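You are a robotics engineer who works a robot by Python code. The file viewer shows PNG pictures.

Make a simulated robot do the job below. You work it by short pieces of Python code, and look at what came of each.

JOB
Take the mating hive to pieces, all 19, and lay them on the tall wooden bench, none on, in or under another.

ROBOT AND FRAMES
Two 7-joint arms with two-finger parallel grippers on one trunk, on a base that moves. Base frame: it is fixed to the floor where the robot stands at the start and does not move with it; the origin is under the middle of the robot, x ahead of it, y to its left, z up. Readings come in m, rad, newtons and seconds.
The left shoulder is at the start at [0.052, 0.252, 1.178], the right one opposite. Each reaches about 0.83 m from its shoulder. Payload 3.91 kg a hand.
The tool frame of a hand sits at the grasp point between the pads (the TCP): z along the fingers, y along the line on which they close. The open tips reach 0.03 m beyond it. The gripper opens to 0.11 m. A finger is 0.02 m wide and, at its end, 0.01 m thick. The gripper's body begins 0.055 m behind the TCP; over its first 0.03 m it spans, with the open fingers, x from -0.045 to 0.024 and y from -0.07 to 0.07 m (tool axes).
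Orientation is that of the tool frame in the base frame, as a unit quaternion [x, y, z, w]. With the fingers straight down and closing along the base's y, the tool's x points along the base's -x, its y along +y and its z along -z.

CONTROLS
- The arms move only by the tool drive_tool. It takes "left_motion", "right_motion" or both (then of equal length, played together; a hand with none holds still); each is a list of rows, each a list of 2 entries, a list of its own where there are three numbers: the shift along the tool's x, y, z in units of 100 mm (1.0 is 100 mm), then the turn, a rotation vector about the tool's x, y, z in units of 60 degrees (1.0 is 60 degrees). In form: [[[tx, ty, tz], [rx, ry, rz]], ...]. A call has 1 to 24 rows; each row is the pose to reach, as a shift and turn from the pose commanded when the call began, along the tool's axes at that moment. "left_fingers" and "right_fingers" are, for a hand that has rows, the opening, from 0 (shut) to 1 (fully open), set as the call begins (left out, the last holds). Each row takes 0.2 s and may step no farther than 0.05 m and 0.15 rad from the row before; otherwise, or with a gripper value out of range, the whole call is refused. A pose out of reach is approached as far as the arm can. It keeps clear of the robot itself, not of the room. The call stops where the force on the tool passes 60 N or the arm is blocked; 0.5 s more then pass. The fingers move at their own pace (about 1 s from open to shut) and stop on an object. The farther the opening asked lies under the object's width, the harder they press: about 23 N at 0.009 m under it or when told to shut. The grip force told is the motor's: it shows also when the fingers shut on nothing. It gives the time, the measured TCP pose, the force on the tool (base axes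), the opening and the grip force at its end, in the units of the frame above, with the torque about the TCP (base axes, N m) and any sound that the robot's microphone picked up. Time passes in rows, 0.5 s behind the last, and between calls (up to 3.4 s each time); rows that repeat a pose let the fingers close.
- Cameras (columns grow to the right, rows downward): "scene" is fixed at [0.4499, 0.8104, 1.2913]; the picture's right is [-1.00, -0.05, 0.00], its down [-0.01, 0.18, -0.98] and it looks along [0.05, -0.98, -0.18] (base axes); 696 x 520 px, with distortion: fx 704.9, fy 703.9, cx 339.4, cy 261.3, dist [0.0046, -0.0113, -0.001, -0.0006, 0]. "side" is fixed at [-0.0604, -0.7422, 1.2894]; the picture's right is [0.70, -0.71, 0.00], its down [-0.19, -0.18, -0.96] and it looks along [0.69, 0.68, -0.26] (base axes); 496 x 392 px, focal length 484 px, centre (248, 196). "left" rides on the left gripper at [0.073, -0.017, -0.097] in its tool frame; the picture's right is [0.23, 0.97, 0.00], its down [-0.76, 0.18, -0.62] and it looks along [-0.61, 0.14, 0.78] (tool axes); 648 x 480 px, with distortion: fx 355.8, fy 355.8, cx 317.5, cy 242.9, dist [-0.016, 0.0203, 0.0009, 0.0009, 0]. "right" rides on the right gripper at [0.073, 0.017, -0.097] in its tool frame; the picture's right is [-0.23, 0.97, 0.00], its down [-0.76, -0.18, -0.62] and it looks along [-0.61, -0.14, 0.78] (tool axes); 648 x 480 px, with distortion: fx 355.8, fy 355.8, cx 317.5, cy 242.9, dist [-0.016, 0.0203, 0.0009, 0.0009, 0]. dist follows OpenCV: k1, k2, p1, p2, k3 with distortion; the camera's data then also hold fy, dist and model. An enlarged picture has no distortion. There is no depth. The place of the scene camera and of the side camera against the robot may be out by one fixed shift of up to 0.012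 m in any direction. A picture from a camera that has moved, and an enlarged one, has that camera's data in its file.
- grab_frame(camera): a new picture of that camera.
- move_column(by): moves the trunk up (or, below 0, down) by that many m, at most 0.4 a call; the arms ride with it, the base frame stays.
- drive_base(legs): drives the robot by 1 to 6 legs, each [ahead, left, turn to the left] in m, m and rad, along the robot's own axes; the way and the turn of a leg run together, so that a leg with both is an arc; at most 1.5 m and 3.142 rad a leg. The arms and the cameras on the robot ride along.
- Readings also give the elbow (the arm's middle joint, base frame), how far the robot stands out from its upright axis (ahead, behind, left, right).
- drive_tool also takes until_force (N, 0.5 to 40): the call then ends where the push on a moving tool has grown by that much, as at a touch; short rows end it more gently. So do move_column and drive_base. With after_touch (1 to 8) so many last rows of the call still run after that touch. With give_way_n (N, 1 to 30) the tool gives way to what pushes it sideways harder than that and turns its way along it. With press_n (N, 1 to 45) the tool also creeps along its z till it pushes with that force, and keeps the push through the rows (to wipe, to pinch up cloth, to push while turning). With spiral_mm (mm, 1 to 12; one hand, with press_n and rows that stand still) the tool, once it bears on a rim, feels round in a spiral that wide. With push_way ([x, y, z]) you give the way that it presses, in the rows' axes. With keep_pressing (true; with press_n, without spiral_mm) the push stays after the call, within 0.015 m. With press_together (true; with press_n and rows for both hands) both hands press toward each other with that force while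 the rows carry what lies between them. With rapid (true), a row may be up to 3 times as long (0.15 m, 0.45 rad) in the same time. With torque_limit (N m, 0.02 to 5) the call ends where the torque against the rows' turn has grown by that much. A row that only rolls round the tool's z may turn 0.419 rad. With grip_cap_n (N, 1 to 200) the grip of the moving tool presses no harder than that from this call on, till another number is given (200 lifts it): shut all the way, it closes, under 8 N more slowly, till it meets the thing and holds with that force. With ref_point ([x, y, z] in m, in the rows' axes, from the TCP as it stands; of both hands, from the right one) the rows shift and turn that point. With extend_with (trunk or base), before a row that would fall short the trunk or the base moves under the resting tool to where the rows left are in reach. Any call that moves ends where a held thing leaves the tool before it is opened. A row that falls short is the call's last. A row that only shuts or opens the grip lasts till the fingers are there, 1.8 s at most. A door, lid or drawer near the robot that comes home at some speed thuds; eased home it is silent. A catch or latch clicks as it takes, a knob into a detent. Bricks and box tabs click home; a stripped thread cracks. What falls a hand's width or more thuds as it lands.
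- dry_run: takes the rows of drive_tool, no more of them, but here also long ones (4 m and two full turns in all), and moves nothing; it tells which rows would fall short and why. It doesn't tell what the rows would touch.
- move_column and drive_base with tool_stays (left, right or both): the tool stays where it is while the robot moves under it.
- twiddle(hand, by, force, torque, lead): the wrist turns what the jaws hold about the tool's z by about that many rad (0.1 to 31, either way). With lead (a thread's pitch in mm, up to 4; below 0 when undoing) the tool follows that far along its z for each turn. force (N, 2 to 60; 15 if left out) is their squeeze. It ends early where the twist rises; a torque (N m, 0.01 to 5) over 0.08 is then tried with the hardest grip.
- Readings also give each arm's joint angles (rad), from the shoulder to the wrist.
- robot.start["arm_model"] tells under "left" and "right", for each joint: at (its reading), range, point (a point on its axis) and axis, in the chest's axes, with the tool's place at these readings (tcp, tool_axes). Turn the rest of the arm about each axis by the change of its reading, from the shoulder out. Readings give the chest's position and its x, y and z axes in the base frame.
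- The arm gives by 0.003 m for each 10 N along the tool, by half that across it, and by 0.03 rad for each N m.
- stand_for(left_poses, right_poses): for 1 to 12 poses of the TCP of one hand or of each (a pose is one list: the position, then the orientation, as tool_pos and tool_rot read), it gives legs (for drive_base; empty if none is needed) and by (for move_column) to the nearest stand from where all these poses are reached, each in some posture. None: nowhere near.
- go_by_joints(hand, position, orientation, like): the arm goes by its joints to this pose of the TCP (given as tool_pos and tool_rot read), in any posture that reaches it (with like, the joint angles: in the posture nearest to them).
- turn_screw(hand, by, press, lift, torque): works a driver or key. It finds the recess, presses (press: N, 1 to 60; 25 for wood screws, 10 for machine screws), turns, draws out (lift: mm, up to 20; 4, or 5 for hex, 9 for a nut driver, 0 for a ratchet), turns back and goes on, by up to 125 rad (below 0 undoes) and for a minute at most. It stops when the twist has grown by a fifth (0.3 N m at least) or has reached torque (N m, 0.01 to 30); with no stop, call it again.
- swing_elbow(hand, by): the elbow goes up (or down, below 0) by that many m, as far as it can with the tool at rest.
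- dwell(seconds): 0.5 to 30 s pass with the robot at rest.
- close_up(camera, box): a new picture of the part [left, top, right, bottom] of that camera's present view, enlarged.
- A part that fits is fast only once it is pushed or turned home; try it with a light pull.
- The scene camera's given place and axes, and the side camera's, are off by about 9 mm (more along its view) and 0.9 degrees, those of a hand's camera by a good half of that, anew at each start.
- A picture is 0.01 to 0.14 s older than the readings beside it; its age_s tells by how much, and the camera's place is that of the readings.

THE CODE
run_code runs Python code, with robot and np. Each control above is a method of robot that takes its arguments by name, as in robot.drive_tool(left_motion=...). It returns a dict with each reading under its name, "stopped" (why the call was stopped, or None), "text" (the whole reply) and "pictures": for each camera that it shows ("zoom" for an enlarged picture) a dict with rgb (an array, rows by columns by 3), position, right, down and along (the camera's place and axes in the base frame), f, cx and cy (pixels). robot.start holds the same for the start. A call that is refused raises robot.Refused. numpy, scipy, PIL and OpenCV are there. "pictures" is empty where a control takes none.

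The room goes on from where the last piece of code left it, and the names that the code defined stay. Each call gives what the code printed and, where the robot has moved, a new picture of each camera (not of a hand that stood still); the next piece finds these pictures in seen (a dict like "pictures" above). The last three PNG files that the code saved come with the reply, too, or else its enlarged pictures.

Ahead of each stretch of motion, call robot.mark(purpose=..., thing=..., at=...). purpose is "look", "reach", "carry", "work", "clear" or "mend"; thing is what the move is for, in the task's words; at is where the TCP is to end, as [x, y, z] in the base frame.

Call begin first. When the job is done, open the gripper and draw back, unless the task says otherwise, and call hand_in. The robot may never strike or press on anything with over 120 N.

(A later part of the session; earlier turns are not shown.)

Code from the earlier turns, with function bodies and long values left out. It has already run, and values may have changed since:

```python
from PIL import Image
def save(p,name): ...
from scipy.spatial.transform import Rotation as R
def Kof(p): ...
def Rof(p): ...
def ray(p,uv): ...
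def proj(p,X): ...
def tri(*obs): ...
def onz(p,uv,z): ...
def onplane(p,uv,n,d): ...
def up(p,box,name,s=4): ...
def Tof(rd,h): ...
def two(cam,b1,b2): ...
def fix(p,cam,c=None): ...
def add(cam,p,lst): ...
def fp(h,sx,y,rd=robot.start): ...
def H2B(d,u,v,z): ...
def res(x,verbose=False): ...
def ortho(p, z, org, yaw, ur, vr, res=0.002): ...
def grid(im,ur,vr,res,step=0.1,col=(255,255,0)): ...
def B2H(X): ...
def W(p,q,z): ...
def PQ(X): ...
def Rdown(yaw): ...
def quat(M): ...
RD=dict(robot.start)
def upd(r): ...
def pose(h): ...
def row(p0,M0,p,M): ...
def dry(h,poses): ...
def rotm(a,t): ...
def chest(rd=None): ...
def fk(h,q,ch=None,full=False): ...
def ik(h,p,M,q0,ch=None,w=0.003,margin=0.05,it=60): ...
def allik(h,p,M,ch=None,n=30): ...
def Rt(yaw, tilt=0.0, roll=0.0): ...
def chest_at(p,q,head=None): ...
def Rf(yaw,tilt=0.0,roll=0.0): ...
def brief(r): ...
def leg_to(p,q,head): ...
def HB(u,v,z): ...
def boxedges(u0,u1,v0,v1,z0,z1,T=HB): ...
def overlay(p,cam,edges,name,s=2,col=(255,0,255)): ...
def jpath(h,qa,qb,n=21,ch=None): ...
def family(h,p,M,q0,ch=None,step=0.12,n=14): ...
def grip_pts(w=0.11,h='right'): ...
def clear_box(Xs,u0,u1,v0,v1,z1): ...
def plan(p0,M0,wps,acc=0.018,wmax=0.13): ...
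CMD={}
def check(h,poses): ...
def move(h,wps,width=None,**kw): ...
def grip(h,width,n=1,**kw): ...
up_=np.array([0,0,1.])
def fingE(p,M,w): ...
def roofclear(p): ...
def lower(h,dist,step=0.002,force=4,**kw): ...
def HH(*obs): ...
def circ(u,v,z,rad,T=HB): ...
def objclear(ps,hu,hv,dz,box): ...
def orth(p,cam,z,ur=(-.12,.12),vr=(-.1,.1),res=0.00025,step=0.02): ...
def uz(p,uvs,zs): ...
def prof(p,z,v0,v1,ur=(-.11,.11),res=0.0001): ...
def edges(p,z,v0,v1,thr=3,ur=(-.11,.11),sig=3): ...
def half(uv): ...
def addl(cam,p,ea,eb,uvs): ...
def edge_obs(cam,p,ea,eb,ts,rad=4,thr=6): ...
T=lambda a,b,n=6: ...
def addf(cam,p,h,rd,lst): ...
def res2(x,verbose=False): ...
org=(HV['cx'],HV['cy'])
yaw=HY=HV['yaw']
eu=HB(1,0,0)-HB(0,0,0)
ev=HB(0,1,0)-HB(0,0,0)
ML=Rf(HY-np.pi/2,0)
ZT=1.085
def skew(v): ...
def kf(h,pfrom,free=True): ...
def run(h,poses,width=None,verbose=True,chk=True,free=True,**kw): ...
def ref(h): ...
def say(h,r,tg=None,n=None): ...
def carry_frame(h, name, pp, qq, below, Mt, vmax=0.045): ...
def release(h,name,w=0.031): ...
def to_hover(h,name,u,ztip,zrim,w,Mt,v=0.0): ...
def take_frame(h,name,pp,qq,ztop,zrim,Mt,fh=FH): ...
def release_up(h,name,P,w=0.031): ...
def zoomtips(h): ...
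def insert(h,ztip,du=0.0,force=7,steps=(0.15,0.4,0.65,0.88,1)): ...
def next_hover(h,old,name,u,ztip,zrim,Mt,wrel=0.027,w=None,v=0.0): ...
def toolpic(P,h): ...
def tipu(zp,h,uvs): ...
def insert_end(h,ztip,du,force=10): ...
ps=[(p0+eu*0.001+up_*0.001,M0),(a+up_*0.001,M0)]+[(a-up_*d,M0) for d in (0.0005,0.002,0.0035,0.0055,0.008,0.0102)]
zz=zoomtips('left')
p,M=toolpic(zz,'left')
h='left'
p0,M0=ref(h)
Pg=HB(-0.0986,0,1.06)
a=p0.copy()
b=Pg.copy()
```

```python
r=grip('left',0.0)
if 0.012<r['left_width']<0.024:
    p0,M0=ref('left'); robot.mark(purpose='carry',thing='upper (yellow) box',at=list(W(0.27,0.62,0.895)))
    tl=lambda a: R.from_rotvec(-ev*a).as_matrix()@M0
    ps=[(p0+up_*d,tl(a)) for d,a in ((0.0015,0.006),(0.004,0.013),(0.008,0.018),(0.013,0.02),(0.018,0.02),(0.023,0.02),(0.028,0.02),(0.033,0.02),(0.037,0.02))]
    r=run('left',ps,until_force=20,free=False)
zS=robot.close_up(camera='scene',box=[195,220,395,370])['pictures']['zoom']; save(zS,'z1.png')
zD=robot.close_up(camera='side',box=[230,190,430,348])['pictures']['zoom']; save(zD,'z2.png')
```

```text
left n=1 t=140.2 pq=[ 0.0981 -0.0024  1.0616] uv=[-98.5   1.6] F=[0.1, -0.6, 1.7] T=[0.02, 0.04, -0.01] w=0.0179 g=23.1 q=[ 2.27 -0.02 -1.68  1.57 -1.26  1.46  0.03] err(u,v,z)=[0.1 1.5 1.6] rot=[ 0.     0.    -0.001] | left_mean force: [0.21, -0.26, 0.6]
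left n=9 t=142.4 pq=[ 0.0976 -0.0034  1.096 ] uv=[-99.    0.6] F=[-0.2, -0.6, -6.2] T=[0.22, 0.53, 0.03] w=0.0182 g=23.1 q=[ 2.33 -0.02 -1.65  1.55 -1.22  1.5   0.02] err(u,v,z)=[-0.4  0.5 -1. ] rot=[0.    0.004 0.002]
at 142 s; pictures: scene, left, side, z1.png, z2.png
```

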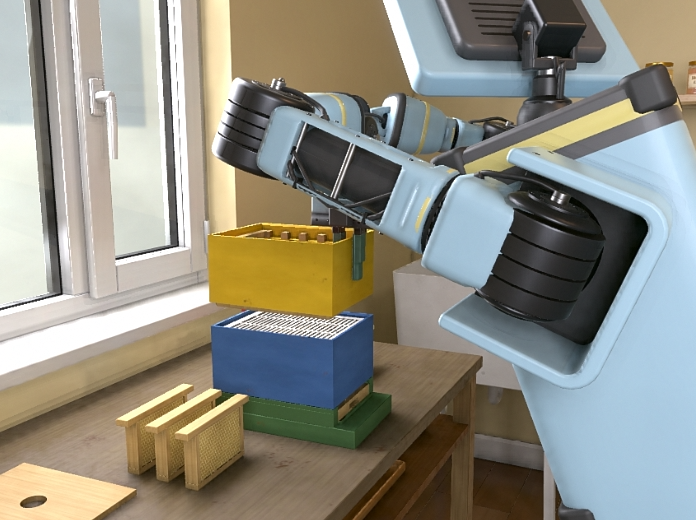

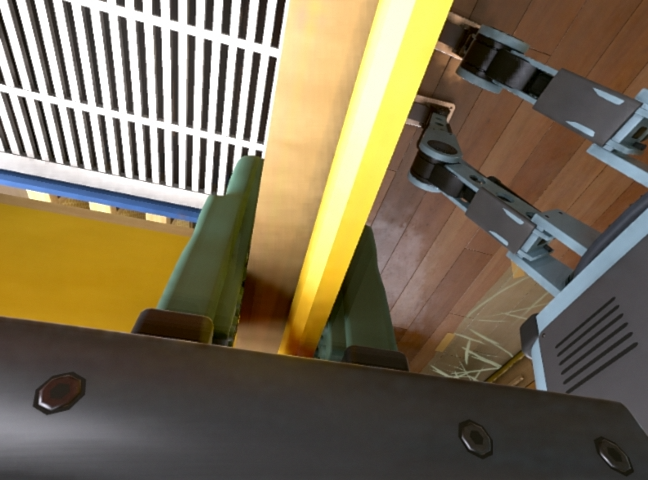

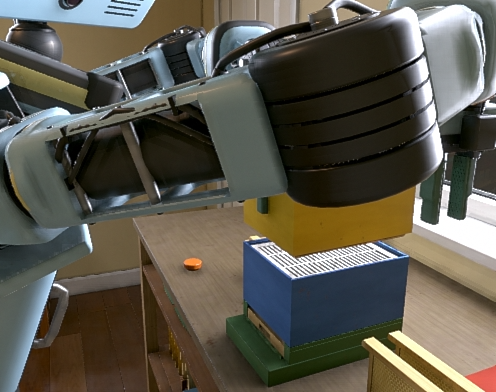

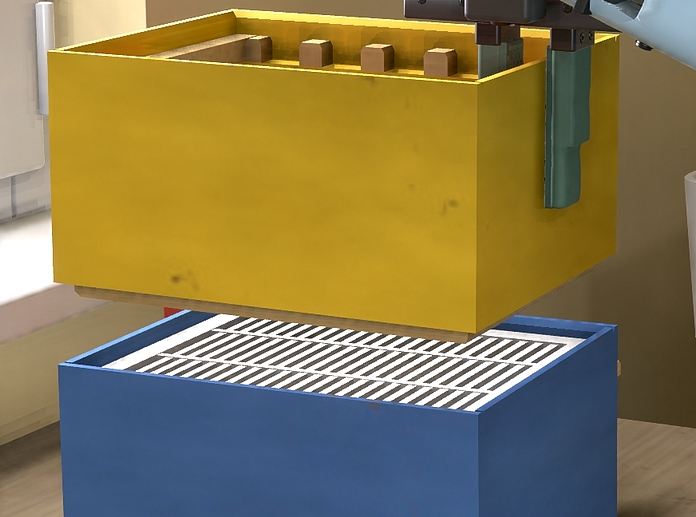

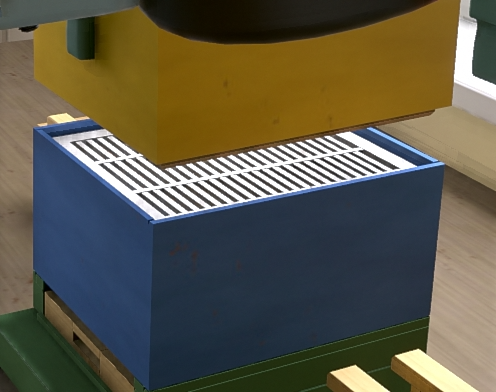

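```python
c=fix(zS,'scene'); pl=lambda uv,v: B2H(onplane(c,uv,ev,ev@HB(0,v,0))).round(4)
print([pl(uv,0.0844+0.0006) for uv in [(49,51),(476,83),(53,283),(475,335)]],[pl(uv,0.079) for uv in [(77,296),(466,344)]])
print('blue',[pl(uv,0.0844) for uv in [(58,366),(478,412)]])
p0,M0=ref('left'); Pp=W(0.27,0.62,0.9002)
ps=plan(p0,M0,[(W(0.22,0.56,1.10),M0,0.038,(0.10,0.08)),(Pp+up_*0.06,M0,0.035,0.03),(Pp+up_*0.008,M0,0.02)],acc=0.010)
print(len(ps),check('left',ps+[(Pp-up_*0.004,M0)])); print(np.array([PQ(p) for p,M in ps]).round(3))
```

```text
[array([0.1062, 0.085 , 1.138 ]), array([-0.1077,  0.085 ,  1.135 ]), array([0.1088, 0.085 , 1.029 ]), array([-0.1064,  0.085 ,  1.0251])] [array([0.0998, 0.079 , 1.0222]), array([-0.0994,  0.079 ,  1.0189])]
blue [array([0.1082, 0.0844, 0.989 ]), array([-0.1073,  0.0844,  0.9907])]
25 every row is in reach
[[0.1   0.004 1.097]
 [0.104 0.022 1.097]
 [0.109 0.048 1.097]
 [0.117 0.082 1.097]
 [0.124 0.118 1.098]
 [0.132 0.154 1.098]
 [0.14  0.19  1.098]
 [0.148 0.225 1.098]
 [0.155 0.261 1.098]
 [0.163 0.297 1.099]
 [0.171 0.332 1.099]
 [0.178 0.368 1.099]
 [0.186 0.404 1.099]
 [0.194 0.439 1.099]
 [0.202 0.475 1.099]
 [0.21  0.508 1.095]
 [0.22  0.539 1.084]
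 [0.23  0.566 1.066]
 [0.241 0.585 1.04 ]
 [0.252 0.598 1.011]
 [0.262 0.611 0.981]
 [0.268 0.618 0.954]
 [0.27  0.62  0.932]
 [0.27  0.62  0.916]
 [0.27  0.62  0.908]]
at 142 s; pictures: scene, side
```

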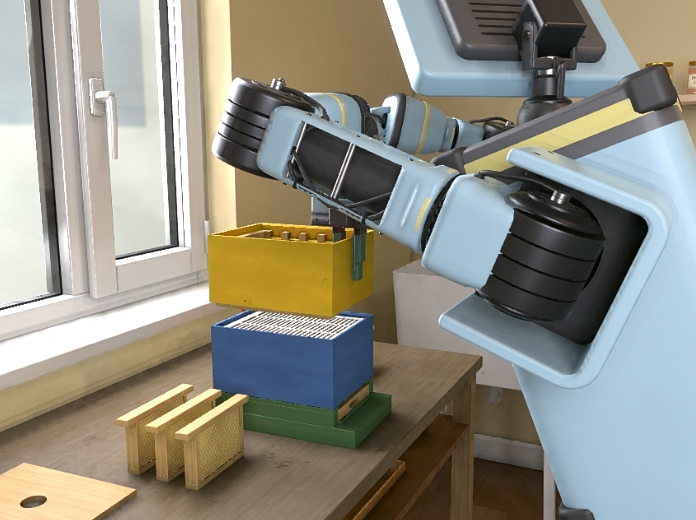

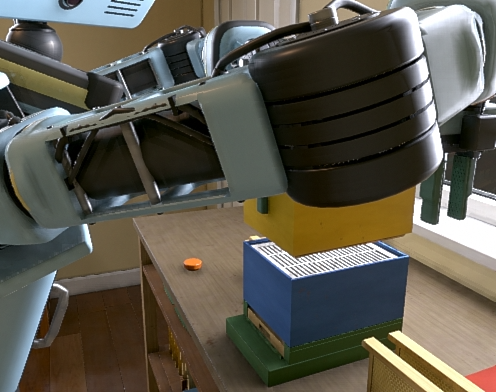

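```python
Ml=R.from_rotvec(-ev*0.003).as_matrix()@ML; Pp=W(0.27,0.62,0.899)
ps=plan(p0,M0,[(W(0.22,0.56,1.10),Ml,0.042,(0.10,0.08)),(Pp+up_*0.06,Ml,0.038,0.03),(Pp+up_*0.006,Ml,0.02)],acc=0.011)
robot.mark(purpose='carry',thing='upper (yellow) box',at=list(Pp))
r=run('left',ps)
if not r['stopped']: r=lower('left',0.012,0.0015,5)
zS=robot.close_up(camera='scene',box=[200,290,385,428])['pictures']['zoom']; save(zS,'z1.png')
zD=robot.close_up(camera='side',box=[235,215,420,361])['pictures']['zoom']; save(zD,'z2.png')
```

```text
left n=23 t=148.2 pq=[0.2686 0.6193 0.9054] uv=[101.3 614.5] F=[0.6, -0.2, -7.0] T=[0.24, 0.55, -0.01] w=0.0182 g=23.3 q=[ 1.88  0.92 -1.77  0.92 -1.45  1.34 -1.53] err(u,v,z)=[-1.5 -0.6  0.4] rot=[-0.001 -0.001  0.   ]
left n=8 t=150.1 pq=[0.2692 0.6195 0.8986] uv=[102.  614.6] F=[-0.2, 0.0, -4.7] T=[0.19, 0.57, 0.03] w=0.0182 g=23.2 q=[ 1.87  0.92 -1.77  0.91 -1.45  1.33 -1.54] err(u,v,z)=[-0.8 -0.5  5.6] rot=[-0.001  0.002  0.   ] STOP: stopped in row 7 (left hand): the force on the tool changed by as much as was asked; the c
at 150 s; pictures: scene, left, side, z1.png, z2.png
```

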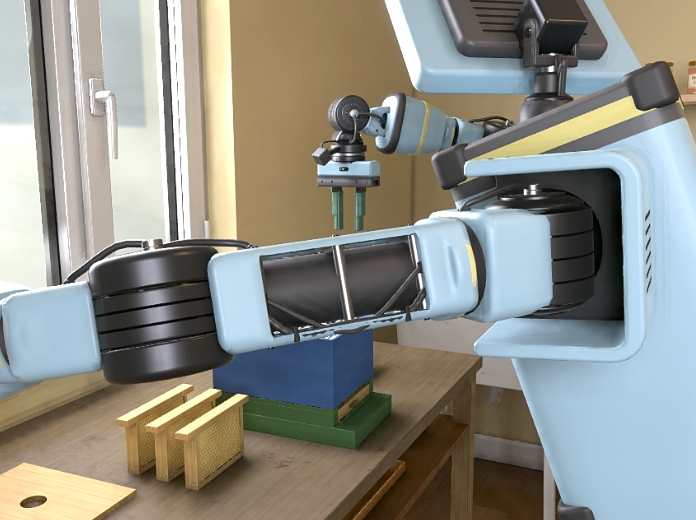

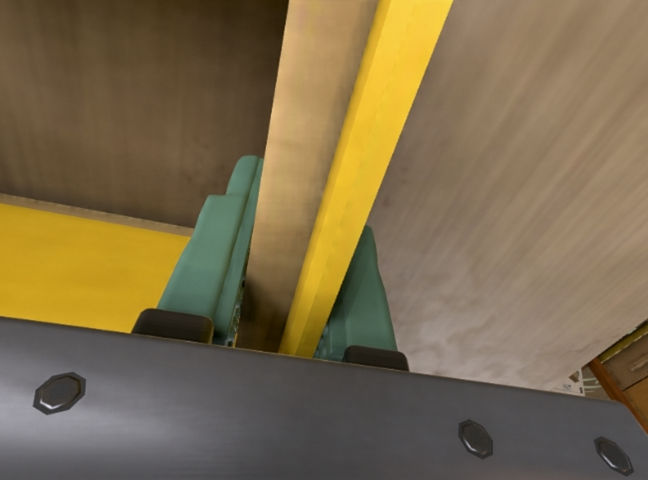

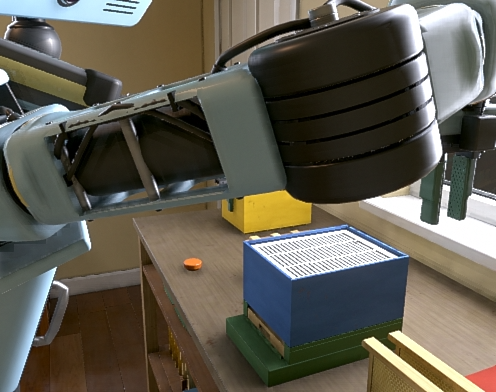

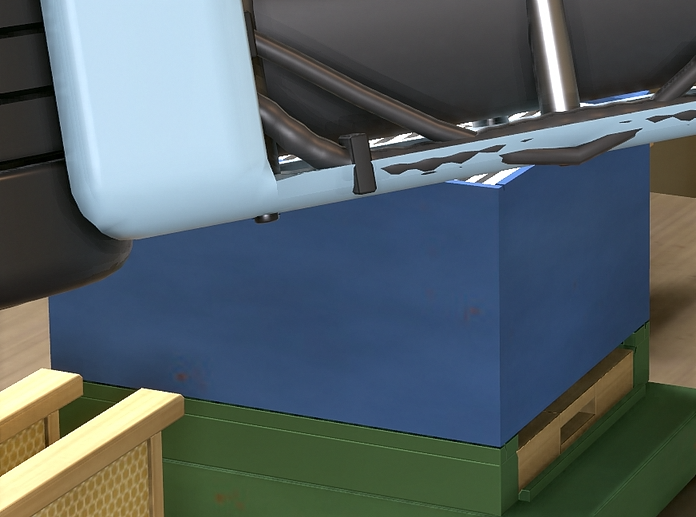

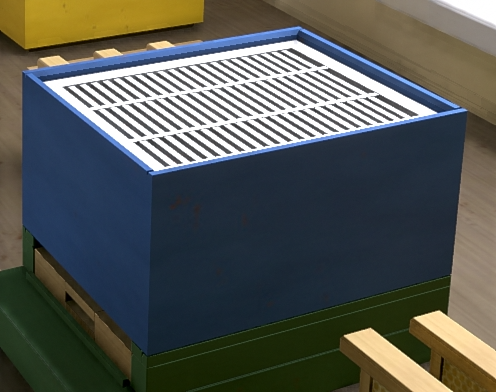

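```python
h='left'; p0,M0=ref(h); robot.mark(purpose='clear',thing='upper (yellow) box',at=list(p0+up_*0.09))
grip(h,0.04)
Pg=HB(0,0,1.075); robot.mark(purpose='reach',thing='queen excluder',at=list(HB(0,0,1.012)))
r=move(h,[(p0+up_*0.08,ML,0.025,(0.004,0.03)),(W(0.24,0.52,1.07),ML,0.045,(0.05,0.08)),(Pg,ML,0.045)])
L4=robot.grab_frame(camera='left')['pictures']['left']
zL8=robot.close_up(camera='left',box=[230,20,400,146])['pictures']['zoom']; save(zL8,'z1.png')
zL9=robot.close_up(camera='left',box=[40,150,220,283])['pictures']['zoom']; save(zL9,'z2.png')
zL10=robot.close_up(camera='left',box=[380,190,560,323])['pictures']['zoom']; save(zL10,'z3.png')
```

```text
left n=1 t=151.2 pq=[0.273  0.6207 0.8997] uv=[105.7 615.7] F=[1.6, -0.2, -0.2] T=[0.01, 0.02, 0.01] w=0.04 g=0.1 q=[ 1.86  0.91 -1.76  0.9  -1.45  1.33 -1.54] err(u,v,z)=[3.  0.6 1.1] rot=[-0.001 -0.001  0.   ] | left_mean force: [-0.1, 0.17, -0.85]
left n=21 t=155.9 pq=[0.1966 0.0005 1.0744] uv=[ 0.  -0.2] F=[-0.6, 0.3, 0.2] T=[0.02, -0.04, 0.0] w=0.04 g=0.0 q=[ 2.18 -0.08 -1.63  1.15 -1.34  1.59 -0.29] err(u,v,z)=[ 0.  -0.2 -0.6] rot=[-0.002 -0.001  0.   ]
at 156 s; pictures: scene, left, side, z1.png, z2.png, z3.png
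```

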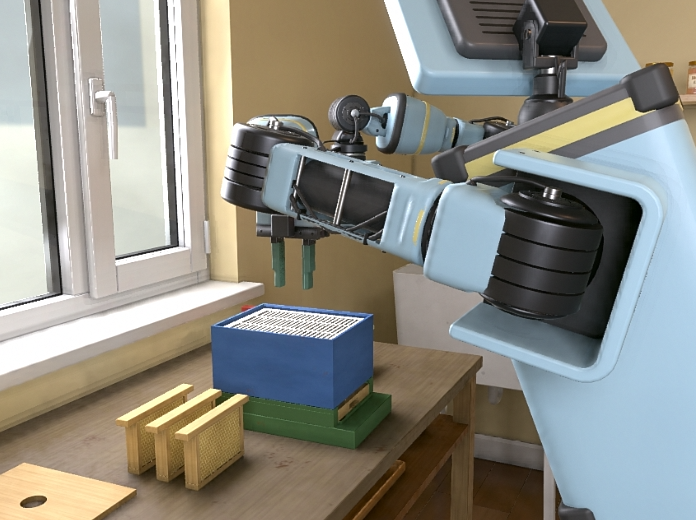

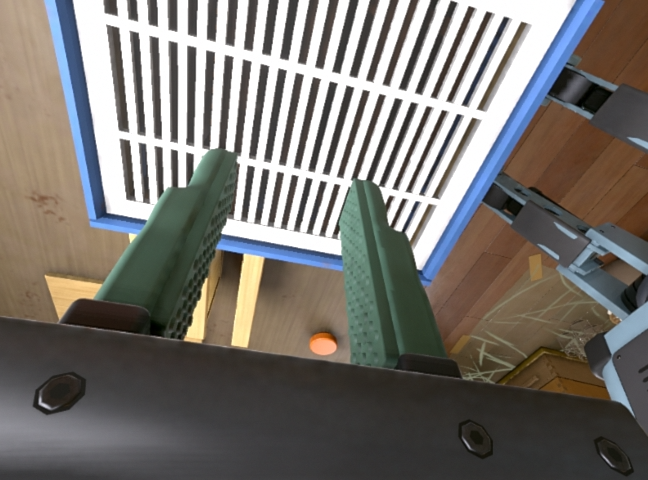

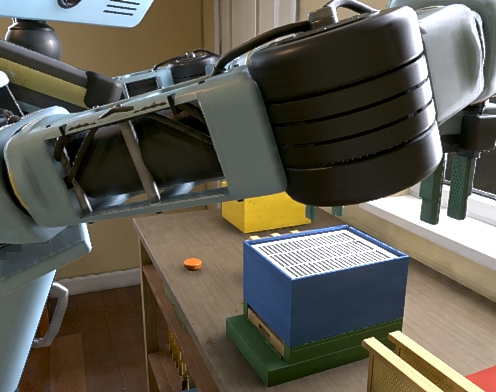

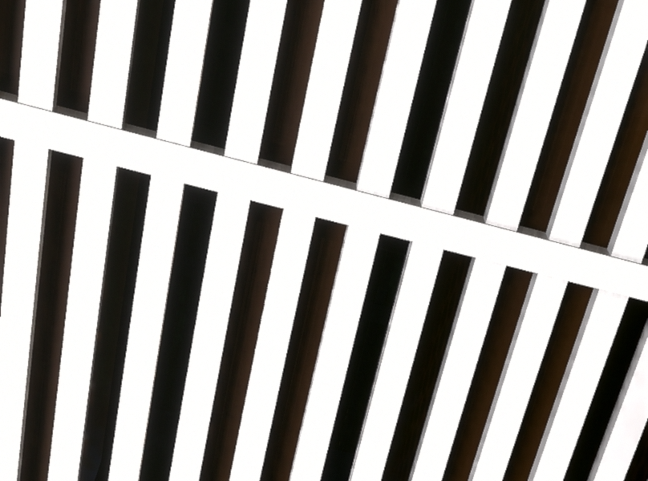

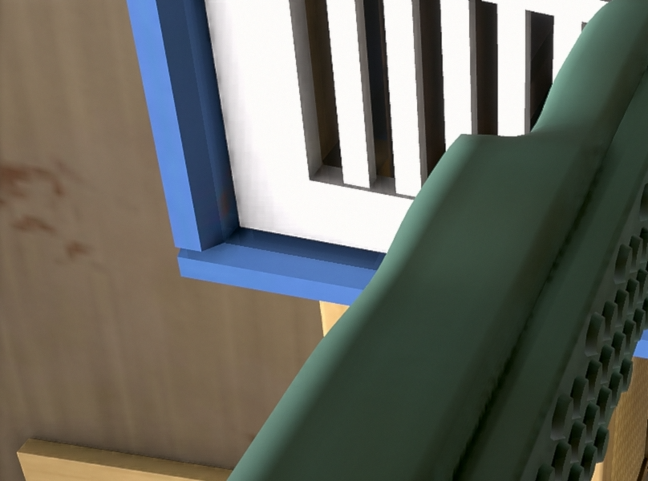

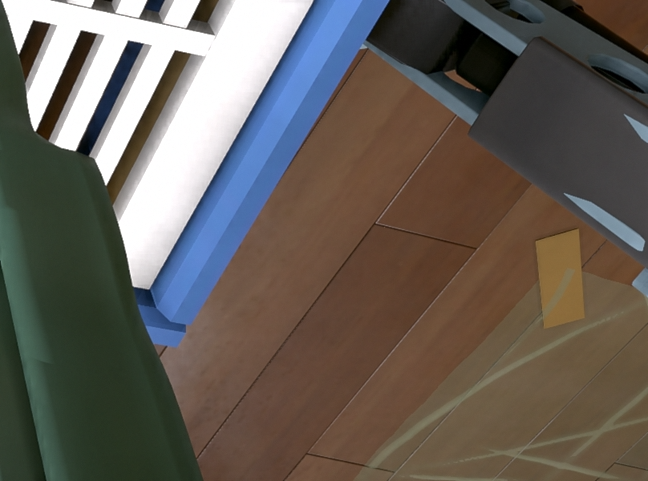

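```python
zS9=robot.close_up(camera='scene',box=[205,285,321,372])['pictures']['zoom']
zS10=robot.close_up(camera='scene',box=[280,285,396,372])['pictures']['zoom']
zD12=robot.close_up(camera='side',box=[238,215,321,280])['pictures']['zoom']
zD13=robot.close_up(camera='side',box=[328,215,411,280])['pictures']['zoom']
Image.fromarray(np.hstack([zS9['rgb'],zS10['rgb']]).astype(np.uint8)).save('z1.png')
Image.fromarray(np.hstack([zD12['rgb'],zD13['rgb']]).astype(np.uint8)).save('z2.png')
Image.fromarray(orth(L4,'left',0.982,res=0.00025)).save('a.png')
```

```text
at 156 s; pictures: z1.png, z2.png, a.png
```

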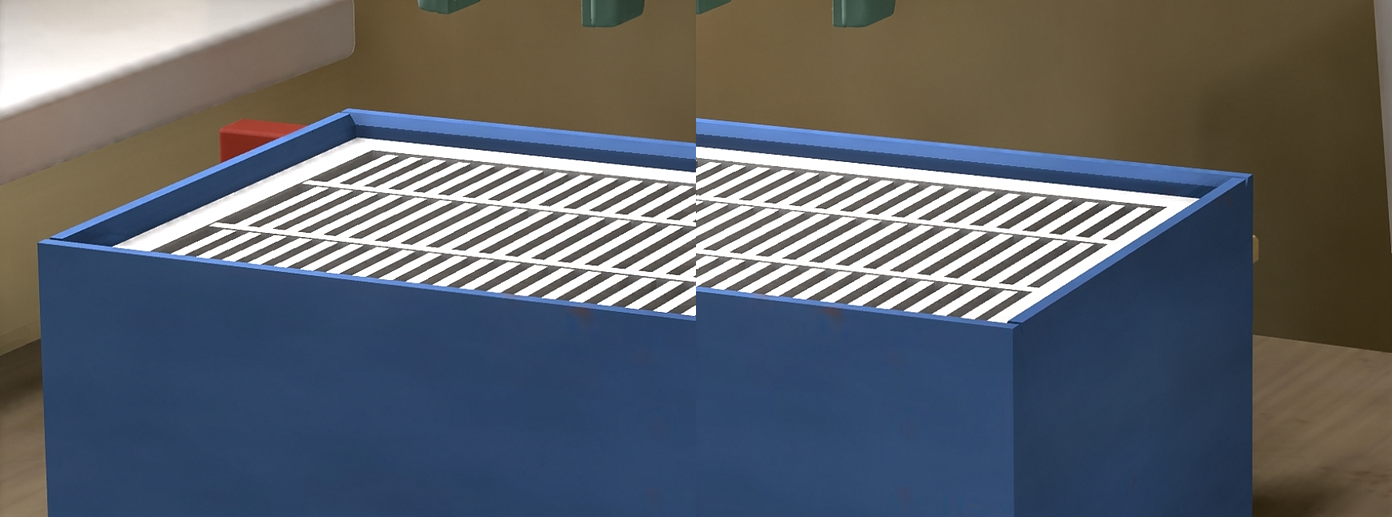

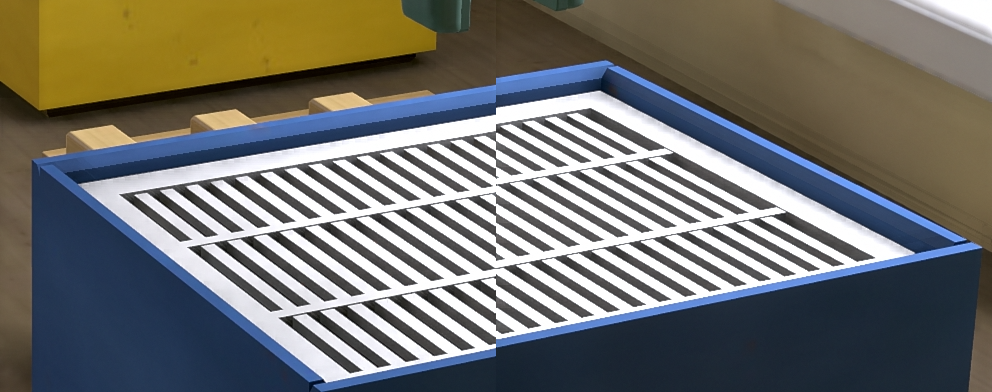

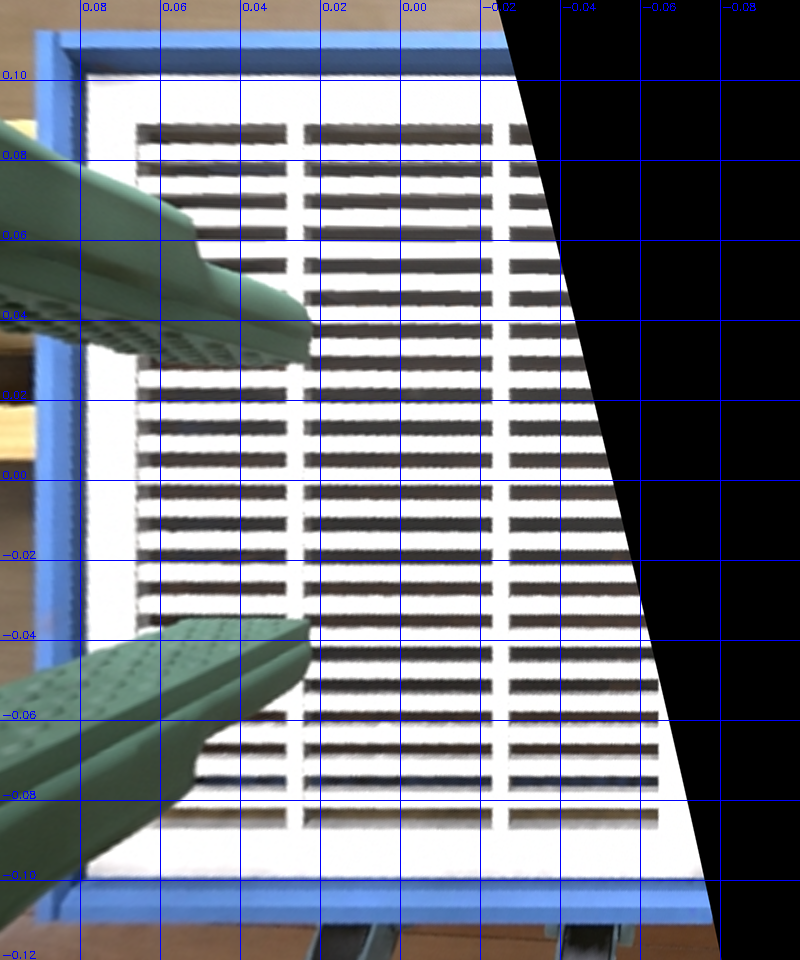

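```python
c=fix(L4,'left')
X,e=tri((fix(zS9,'scene'),(372,152)),(fix(zS10,'scene'),(372-450,152)) ) if False else (None,None)
# plate height from slot corners seen by two cameras
print(HH((fix(zD12,'side'),(121,195)),(fix(zS10,'scene'),(1005-696,325)))[0] if False else '')
print('far-left slot corner',HH((fix(zD13,'side'),(590-496,109)),(fix(zL9,'left'),(309,180))))
print('far-left plate corner',HH((fix(zD13,'side'),(600-496,92)),(fix(zL9,'left'),(240,227))))
print('rib far end',HH((fix(zD13,'side'),(786-496,211)),(fix(zS9,'scene'),(301,183))), HH((fix(zD13,'side'),(675-496,152)),(fix(zS9,'scene'),(207,226))))
print([(float(a),b) for a,b in edges(fix(zL8,'left'),0.9825,-0.015,-0.005,thr=60,ur=(-0.03,0.03))])
def vedges(p,z,u0,u1,vr,thr=30):
    from scipy.ndimage import gaussian_filter1d as g
    from scipy.signal import find_peaks
    im=ortho(p,z,org,yaw,(u0,u1),vr,0.0001).astype(float); vs=np.arange(vr[1],vr[0],-0.0001); d=-g(im.mean((0,2)),3,order=1)
    pk,_=find_peaks(np.abs(d),height=thr/10,distance=8); return [(round(float(vs[i])*1000,1),round(d[i]*10)) for i in pk[::-1]]
print(vedges(c,0.9825,-0.024,0.024,(-0.04,0.04)))
T45=np.pi/4; Mx=Rf(HY,T45)
corner=np.array([-0.01,0,0.03])
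for P in [HB(0.005,0,0.99),HB(0.005,0,1.03),W(0.125,0.5,1.03),W(0.125,0.5,0.824)]:
    print(dry('left',[(HB(0,0,1.075),Rf(HY-0.8,0.4)),(P-Mx@corner,Mx)])['text'], ik('left',P-Mx@corner,Mx,RD['left_joint angles'])[0].round(2))
```

```text
far-left slot corner (array([0.0889, 0.066 , 0.9825]), [0.0, 0.0])
far-left plate corner (array([0.101 , 0.0779, 0.9825]), [0.0002, 0.0002])
rib far end (array([ 0.0906, -0.0262,  0.9819]), [0.0, 0.0]) (array([0.091 , 0.0257, 0.9817]), [0.0001, 0.0001])
[(-28.9, -193), (-25.4, 305), (-21.1, -234), (-17.3, 306), (-13.1, -265), (-9.2, 302), (-5.1, -271), (-1.2, 297), (2.9, -275), (6.9, 290), (10.9, -292), (14.9, 288), (19.0, -291), (23.0, 277), (27.0, -266)]
[(-27.3, 83), (-23.1, -93), (24.0, 66), (28.2, -75)]
every row is in reach [ 2.23 -0.08 -1.9   1.72 -2.12  1.44  1.97]
every row is in reach [ 2.31 -0.07 -1.86  1.72 -2.03  1.44  1.93]
every row is in reach [ 2.26  1.73 -1.8   2.44 -2.13  1.1   0.89]
every row is in reach [-0.07  1.22 -0.06  2.22 -2.81  0.83  1.01]
at 156 s; pictures: scene, side
```

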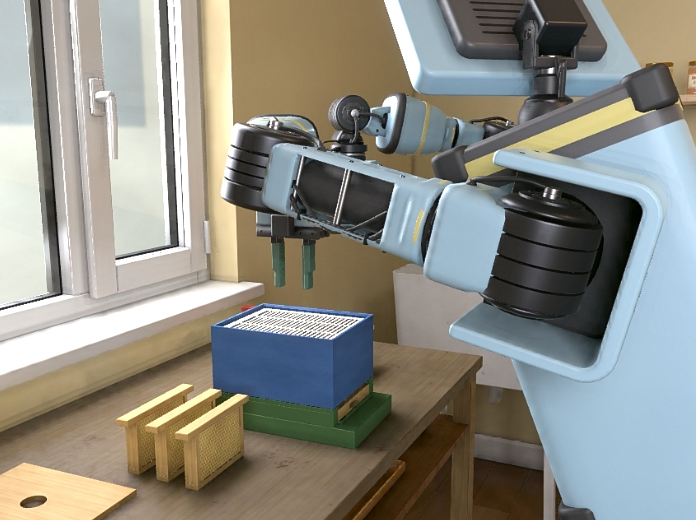

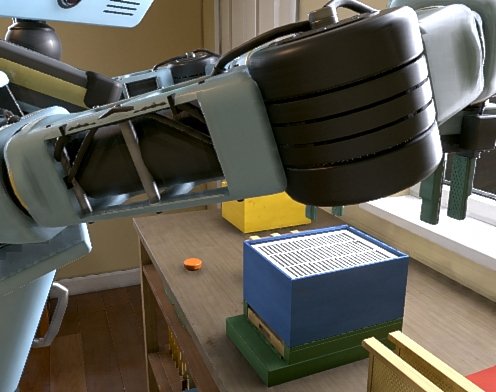

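```python
ZX=0.9823
Pc=HB(-0.0031,0.0004,ZX+0.004)-Mx@corner
robot.mark(purpose='reach',thing='queen excluder',at=list(Pc-up_*0.006))
r=move('left',[(Pc+up_*0.025,Mx,0.04,0.012),(Pc,Mx,0.012)],width=0.066)
zA=robot.close_up(camera='left',box=[140,120,275,220])['pictures']['zoom']
zB=robot.close_up(camera='left',box=[320,165,455,265])['pictures']['zoom']
Image.fromarray(np.hstack([zA['rgb'],zB['rgb']]).astype(np.uint8)).save('z1.png')
zS=robot.close_up(camera='scene',box=[240,270,356,357])['pictures']['zoom']; save(zS,'z2.png')
zD=robot.close_up(camera='side',box=[285,205,368,270])['pictures']['zoom']; save(zD,'z3.png')
```

```text
left n=19 t=160.1 pq=[0.1781 0.0002 1.0146] uv=[-18.5   0.4] F=[0.3, 0.2, 0.7] T=[-0.01, 0.03, -0.05] w=0.0661 g=0.1 q=[ 2.2  -0.08 -1.9   1.74 -2.14  1.45  1.99] err(u,v,z)=[-1.2 -0.   0. ] rot=[-0.001  0.002 -0.001]
at 160 s; pictures: scene, left, side, z1.png, z2.png, z3.png
```

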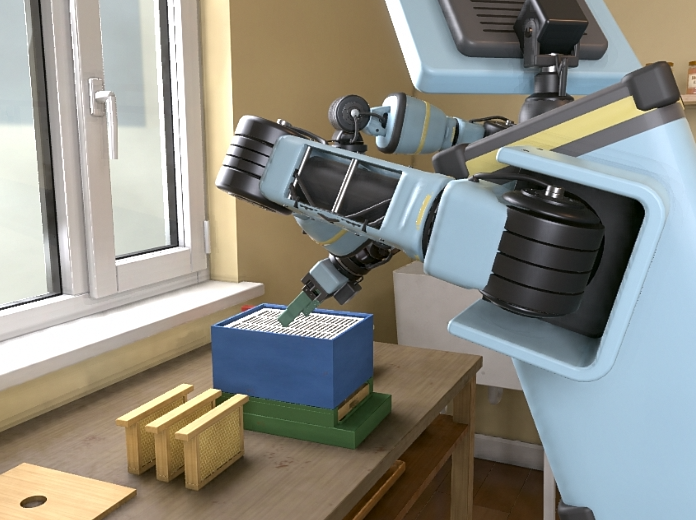

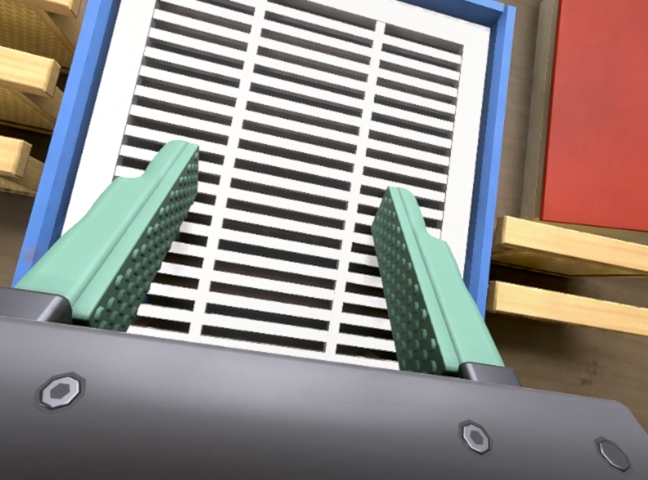

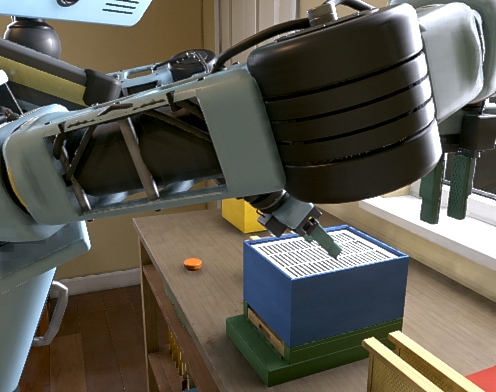

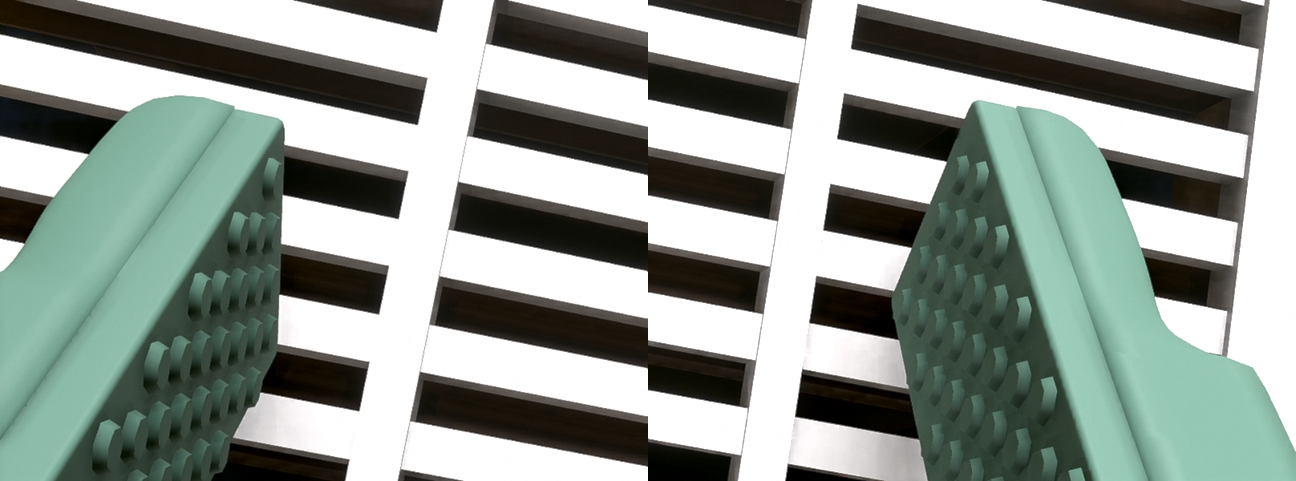

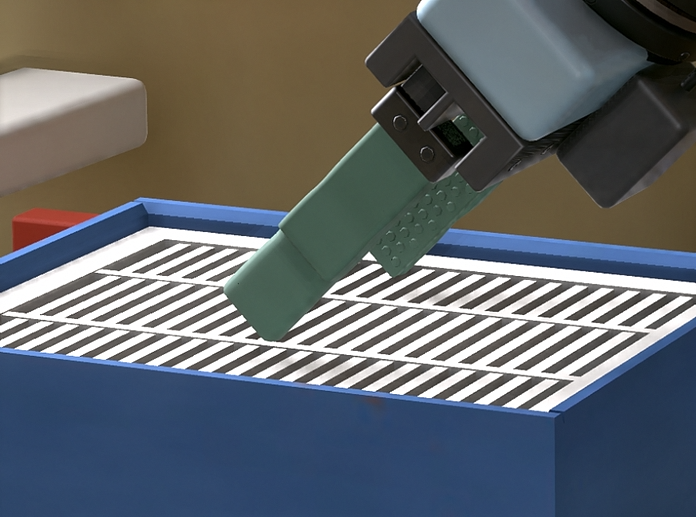

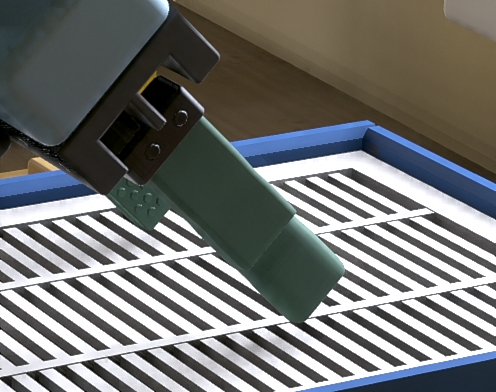

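```python
p,M=toolpic(zA,'left'); print('corner by pose',B2H(p+M@corner),'cmd',B2H(CMD['left'][0]+CMD['left'][1]@corner))
for z_,uv,sy in((zA,(277,352),-1),(zB,(244,300),1)):
    c=fix(z_,'left'); print([B2H(onz(c,uv,z)).round(4) for z in (0.985,0.987,0.989)])
print([(float(a),b) for a,b in edges(fix(zA,'left'),ZX,0.012,0.02,thr=40,ur=(-0.012,0.012))])
print([(float(a),b) for a,b in edges(fix(zB,'left'),ZX,-0.022,-0.018,thr=40,ur=(-0.012,0.012))])
print('scene far corner',HH((fix(zS,'scene'),(397,277)),(fix(zB,'left'),(244,300))),'side far corner',HH((fix(zD,'side'),(152,231)),(fix(zA,'left'),(277,352))))
```

```text
corner by pose [-0.0035  0.0003  0.9875] cmd [-0.0033  0.0004  0.9863]
[array([-0.0024,  0.0352,  0.985 ]), array([-0.0028,  0.0348,  0.987 ]), array([-0.0032,  0.0344,  0.989 ])]
[array([-0.0027, -0.0332,  0.985 ]), array([-0.0031, -0.0326,  0.987 ]), array([-0.0035, -0.032 ,  0.989 ])]
[(-8.7, 165), (-5.3, -285), (-1.2, 234), (2.8, -292), (6.9, 235), (10.9, -299)]
[(-9.5, 265), (-5.4, -289), (-1.3, 237), (2.7, -291), (6.8, 231), (10.9, -296)]
scene far corner (array([-0.0044, -0.0328,  0.9881]), [0.0012, 0.0012]) side far corner (array([-0.0029,  0.0347,  0.9873]), [0.0001, 0.0001])
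at 160 s; pictures: none, as the robot has not moved
```

```python
p0,M0=ref('left'); dn=list(map(float,M0.T@(-up_)))
robot.mark(purpose='reach',thing='queen excluder',at=list(p0-up_*0.006))
rows=[row(p0,M0,p0-up_*d,M0) for d in (0.0015,0.003,0.004,0.004,0.004,0.004)]
r=upd(robot.drive_tool(left_motion=rows,press_n=4,push_way=dn,keep_pressing=True)); print(r['text'])
zA=robot.close_up(camera='left',box=[140,120,275,220])['pictures']['zoom']
zB=robot.close_up(camera='left',box=[320,165,455,265])['pictures']['zoom']
Image.fromarray(np.hstack([zA['rgb'],zB['rgb']]).astype(np.uint8)).save('z1.png')
zS=robot.close_up(camera='scene',box=[240,270,356,357])['pictures']['zoom']; save(zS,'z2.png')
zD=robot.close_up(camera='side',box=[285,205,368,270])['pictures']['zoom']; save(zD,'z3.png')
p,M=toolpic(zA,'left'); print('corner by pic',B2H(p+M@corner),'by reading',B2H(pose('left')[0]+pose('left')[1]@corner))
```

```text
time_s: 161.5
left_tool_pos: [0.5458, -0.3094, 1.0107]
left_tool_rot: [0.907, -0.173, 0.376, 0.073]
left_ft_force: [0.8, -0.4, 2.7]
left_mean force: [0.38, -0.16, 6.17]
left_still pressing with: 4
left_ft_torque: [0.03, -0.05, 0.01]
left_width: 0.066
left_finger_force: 0.0
left_joint angles: [2.194, -0.084, -1.902, 1.742, -2.147, 1.456, 1.995]
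left_elbow: [0.5596, -0.0049, 1.2519]
right_tool_pos: [0.4755, -0.5416, 1.14]
right_tool_rot: [0.826, 0.563, 0.001, -0.001]
right_ft_force: [-0.4, 0.1, -0.4]
right_mean force: [-0.23, 0.37, 0.12]
right_ft_torque: [0.02, 0.02, -0.03]
right_width: 0.0308
right_finger_force: 0.0
right_joint angles: [2.325, 0.899, -1.667, 1.573, -1.335, 1.765, -0.934]
right_elbow: [0.1797, -0.5887, 1.2633]
left joints allow a turn about the tool's z of: [1.571, -1.571]
trunk travel left (down, up): [-0.442, 0.072]
robot x, y, heading: [0.1366, -0.0325, -0.426]
stands out: [0.574, 0.28, 0.311, 0.564]
chest position: [0.1673, -0.0434, 1.191]
chest axes: [[0.8462, -0.3823, -0.3713], [0.4117, 0.9113, 0.0], [0.3384, -0.1529, 0.9285]]
corner by pic [-0.0032  0.001   0.9826] by reading [-0.0029  0.0005  0.9824]
at 162 s; pictures: scene, left, side, z1.png, z2.png, z3.png
```

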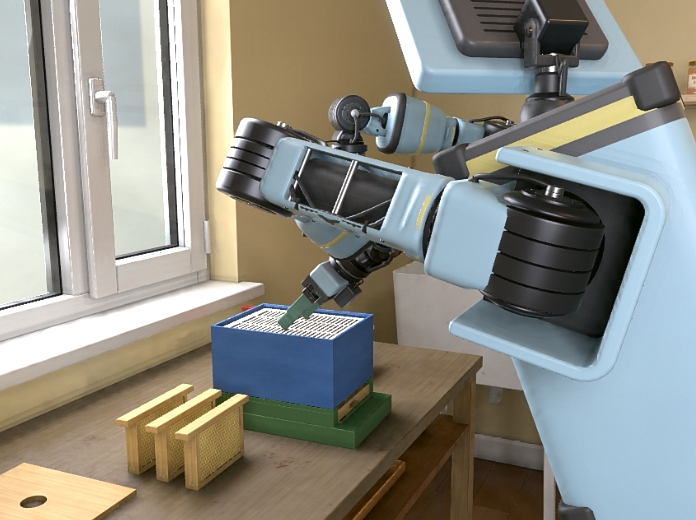

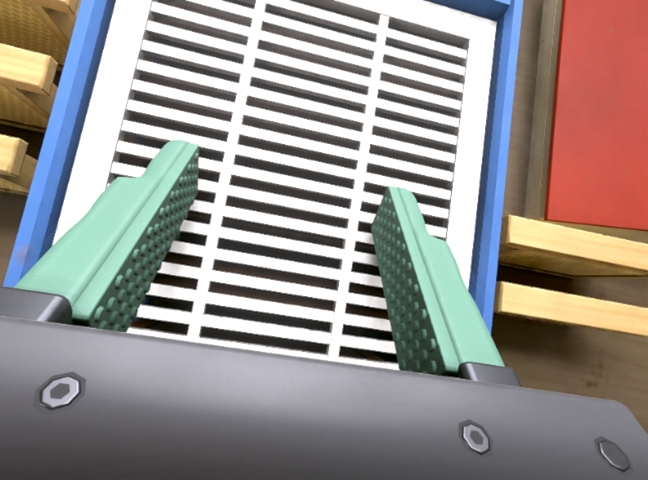

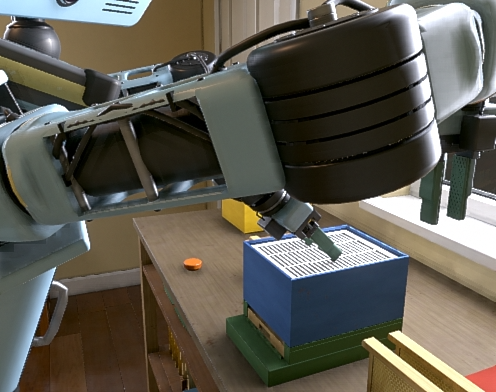

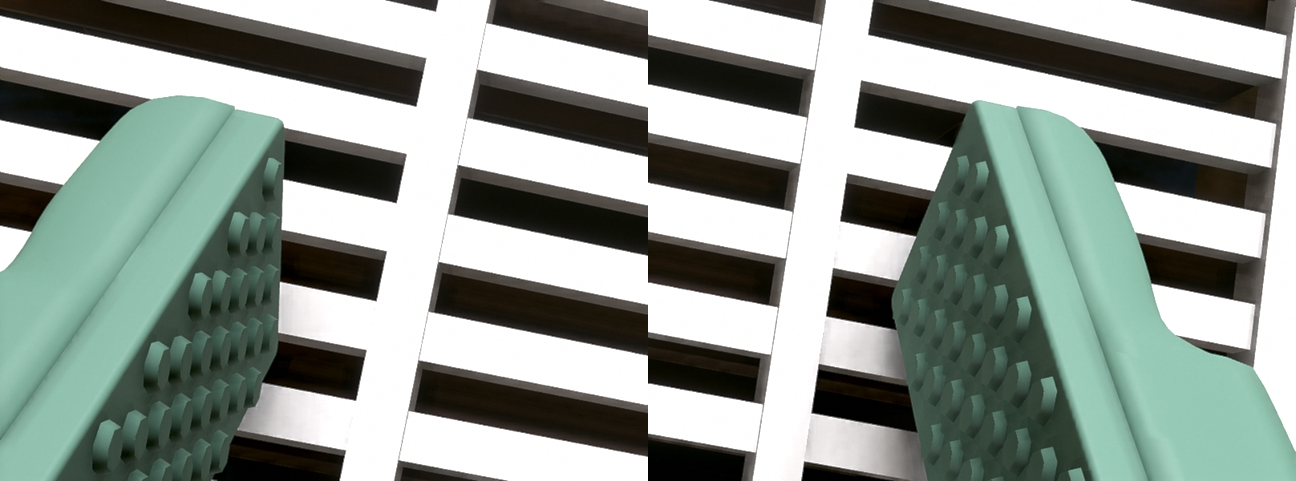

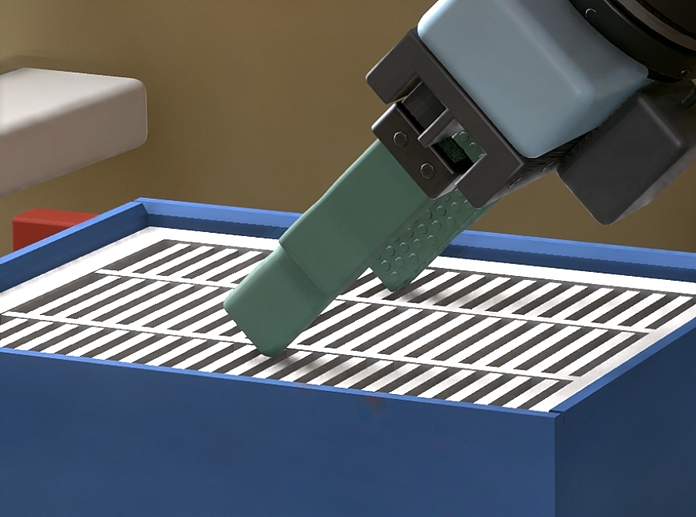

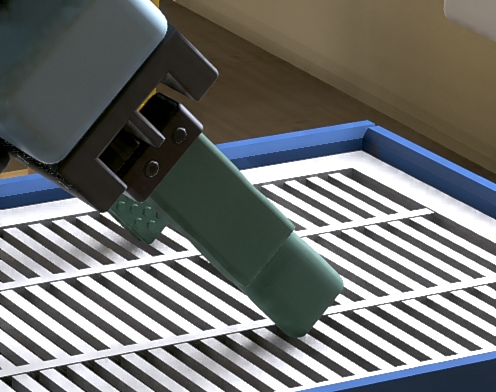

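```python
p,M=pose('left'); CMD['left']=(np.r_[CMD['left'][0][:2],p[2]-0.0008],CMD['left'][1])
r=upd(robot.drive_tool(left_motion=[[[0,0,0],[0,0,0]]]*8,left_fingers=0.044/0.11,press_n=4,push_way=dn,grip_cap_n=8)); say('left',r)
zA=robot.close_up(camera='left',box=[160,120,295,220])['pictures']['zoom']
zB=robot.close_up(camera='left',box=[300,165,435,265])['pictures']['zoom']
Image.fromarray(np.hstack([zA['rgb'],zB['rgb']]).astype(np.uint8)).save('z1.png')
p,M=toolpic(zA,'left'); print('corner by pic',B2H(p+M@corner),'by reading',B2H(pose('left')[0]+pose('left')[1]@corner))
```

```text
left n=None t=164.7 pq=[ 0.1785 -0.0004  1.0106] uv=[-18.1  -0.2] F=[1.0, -0.2, 2.8] T=[0.05, -0.09, 0.02] w=0.0437 g=0.1 q=[ 2.19 -0.09 -1.9   1.74 -2.14  1.46  2.  ] | left_mean force: [-0.08, 0.31, 3.77]
corner by pic [-0.004   0.001   0.9825] by reading [-0.004  -0.0003  0.9823]
at 165 s; pictures: scene, left, side, z1.png
```

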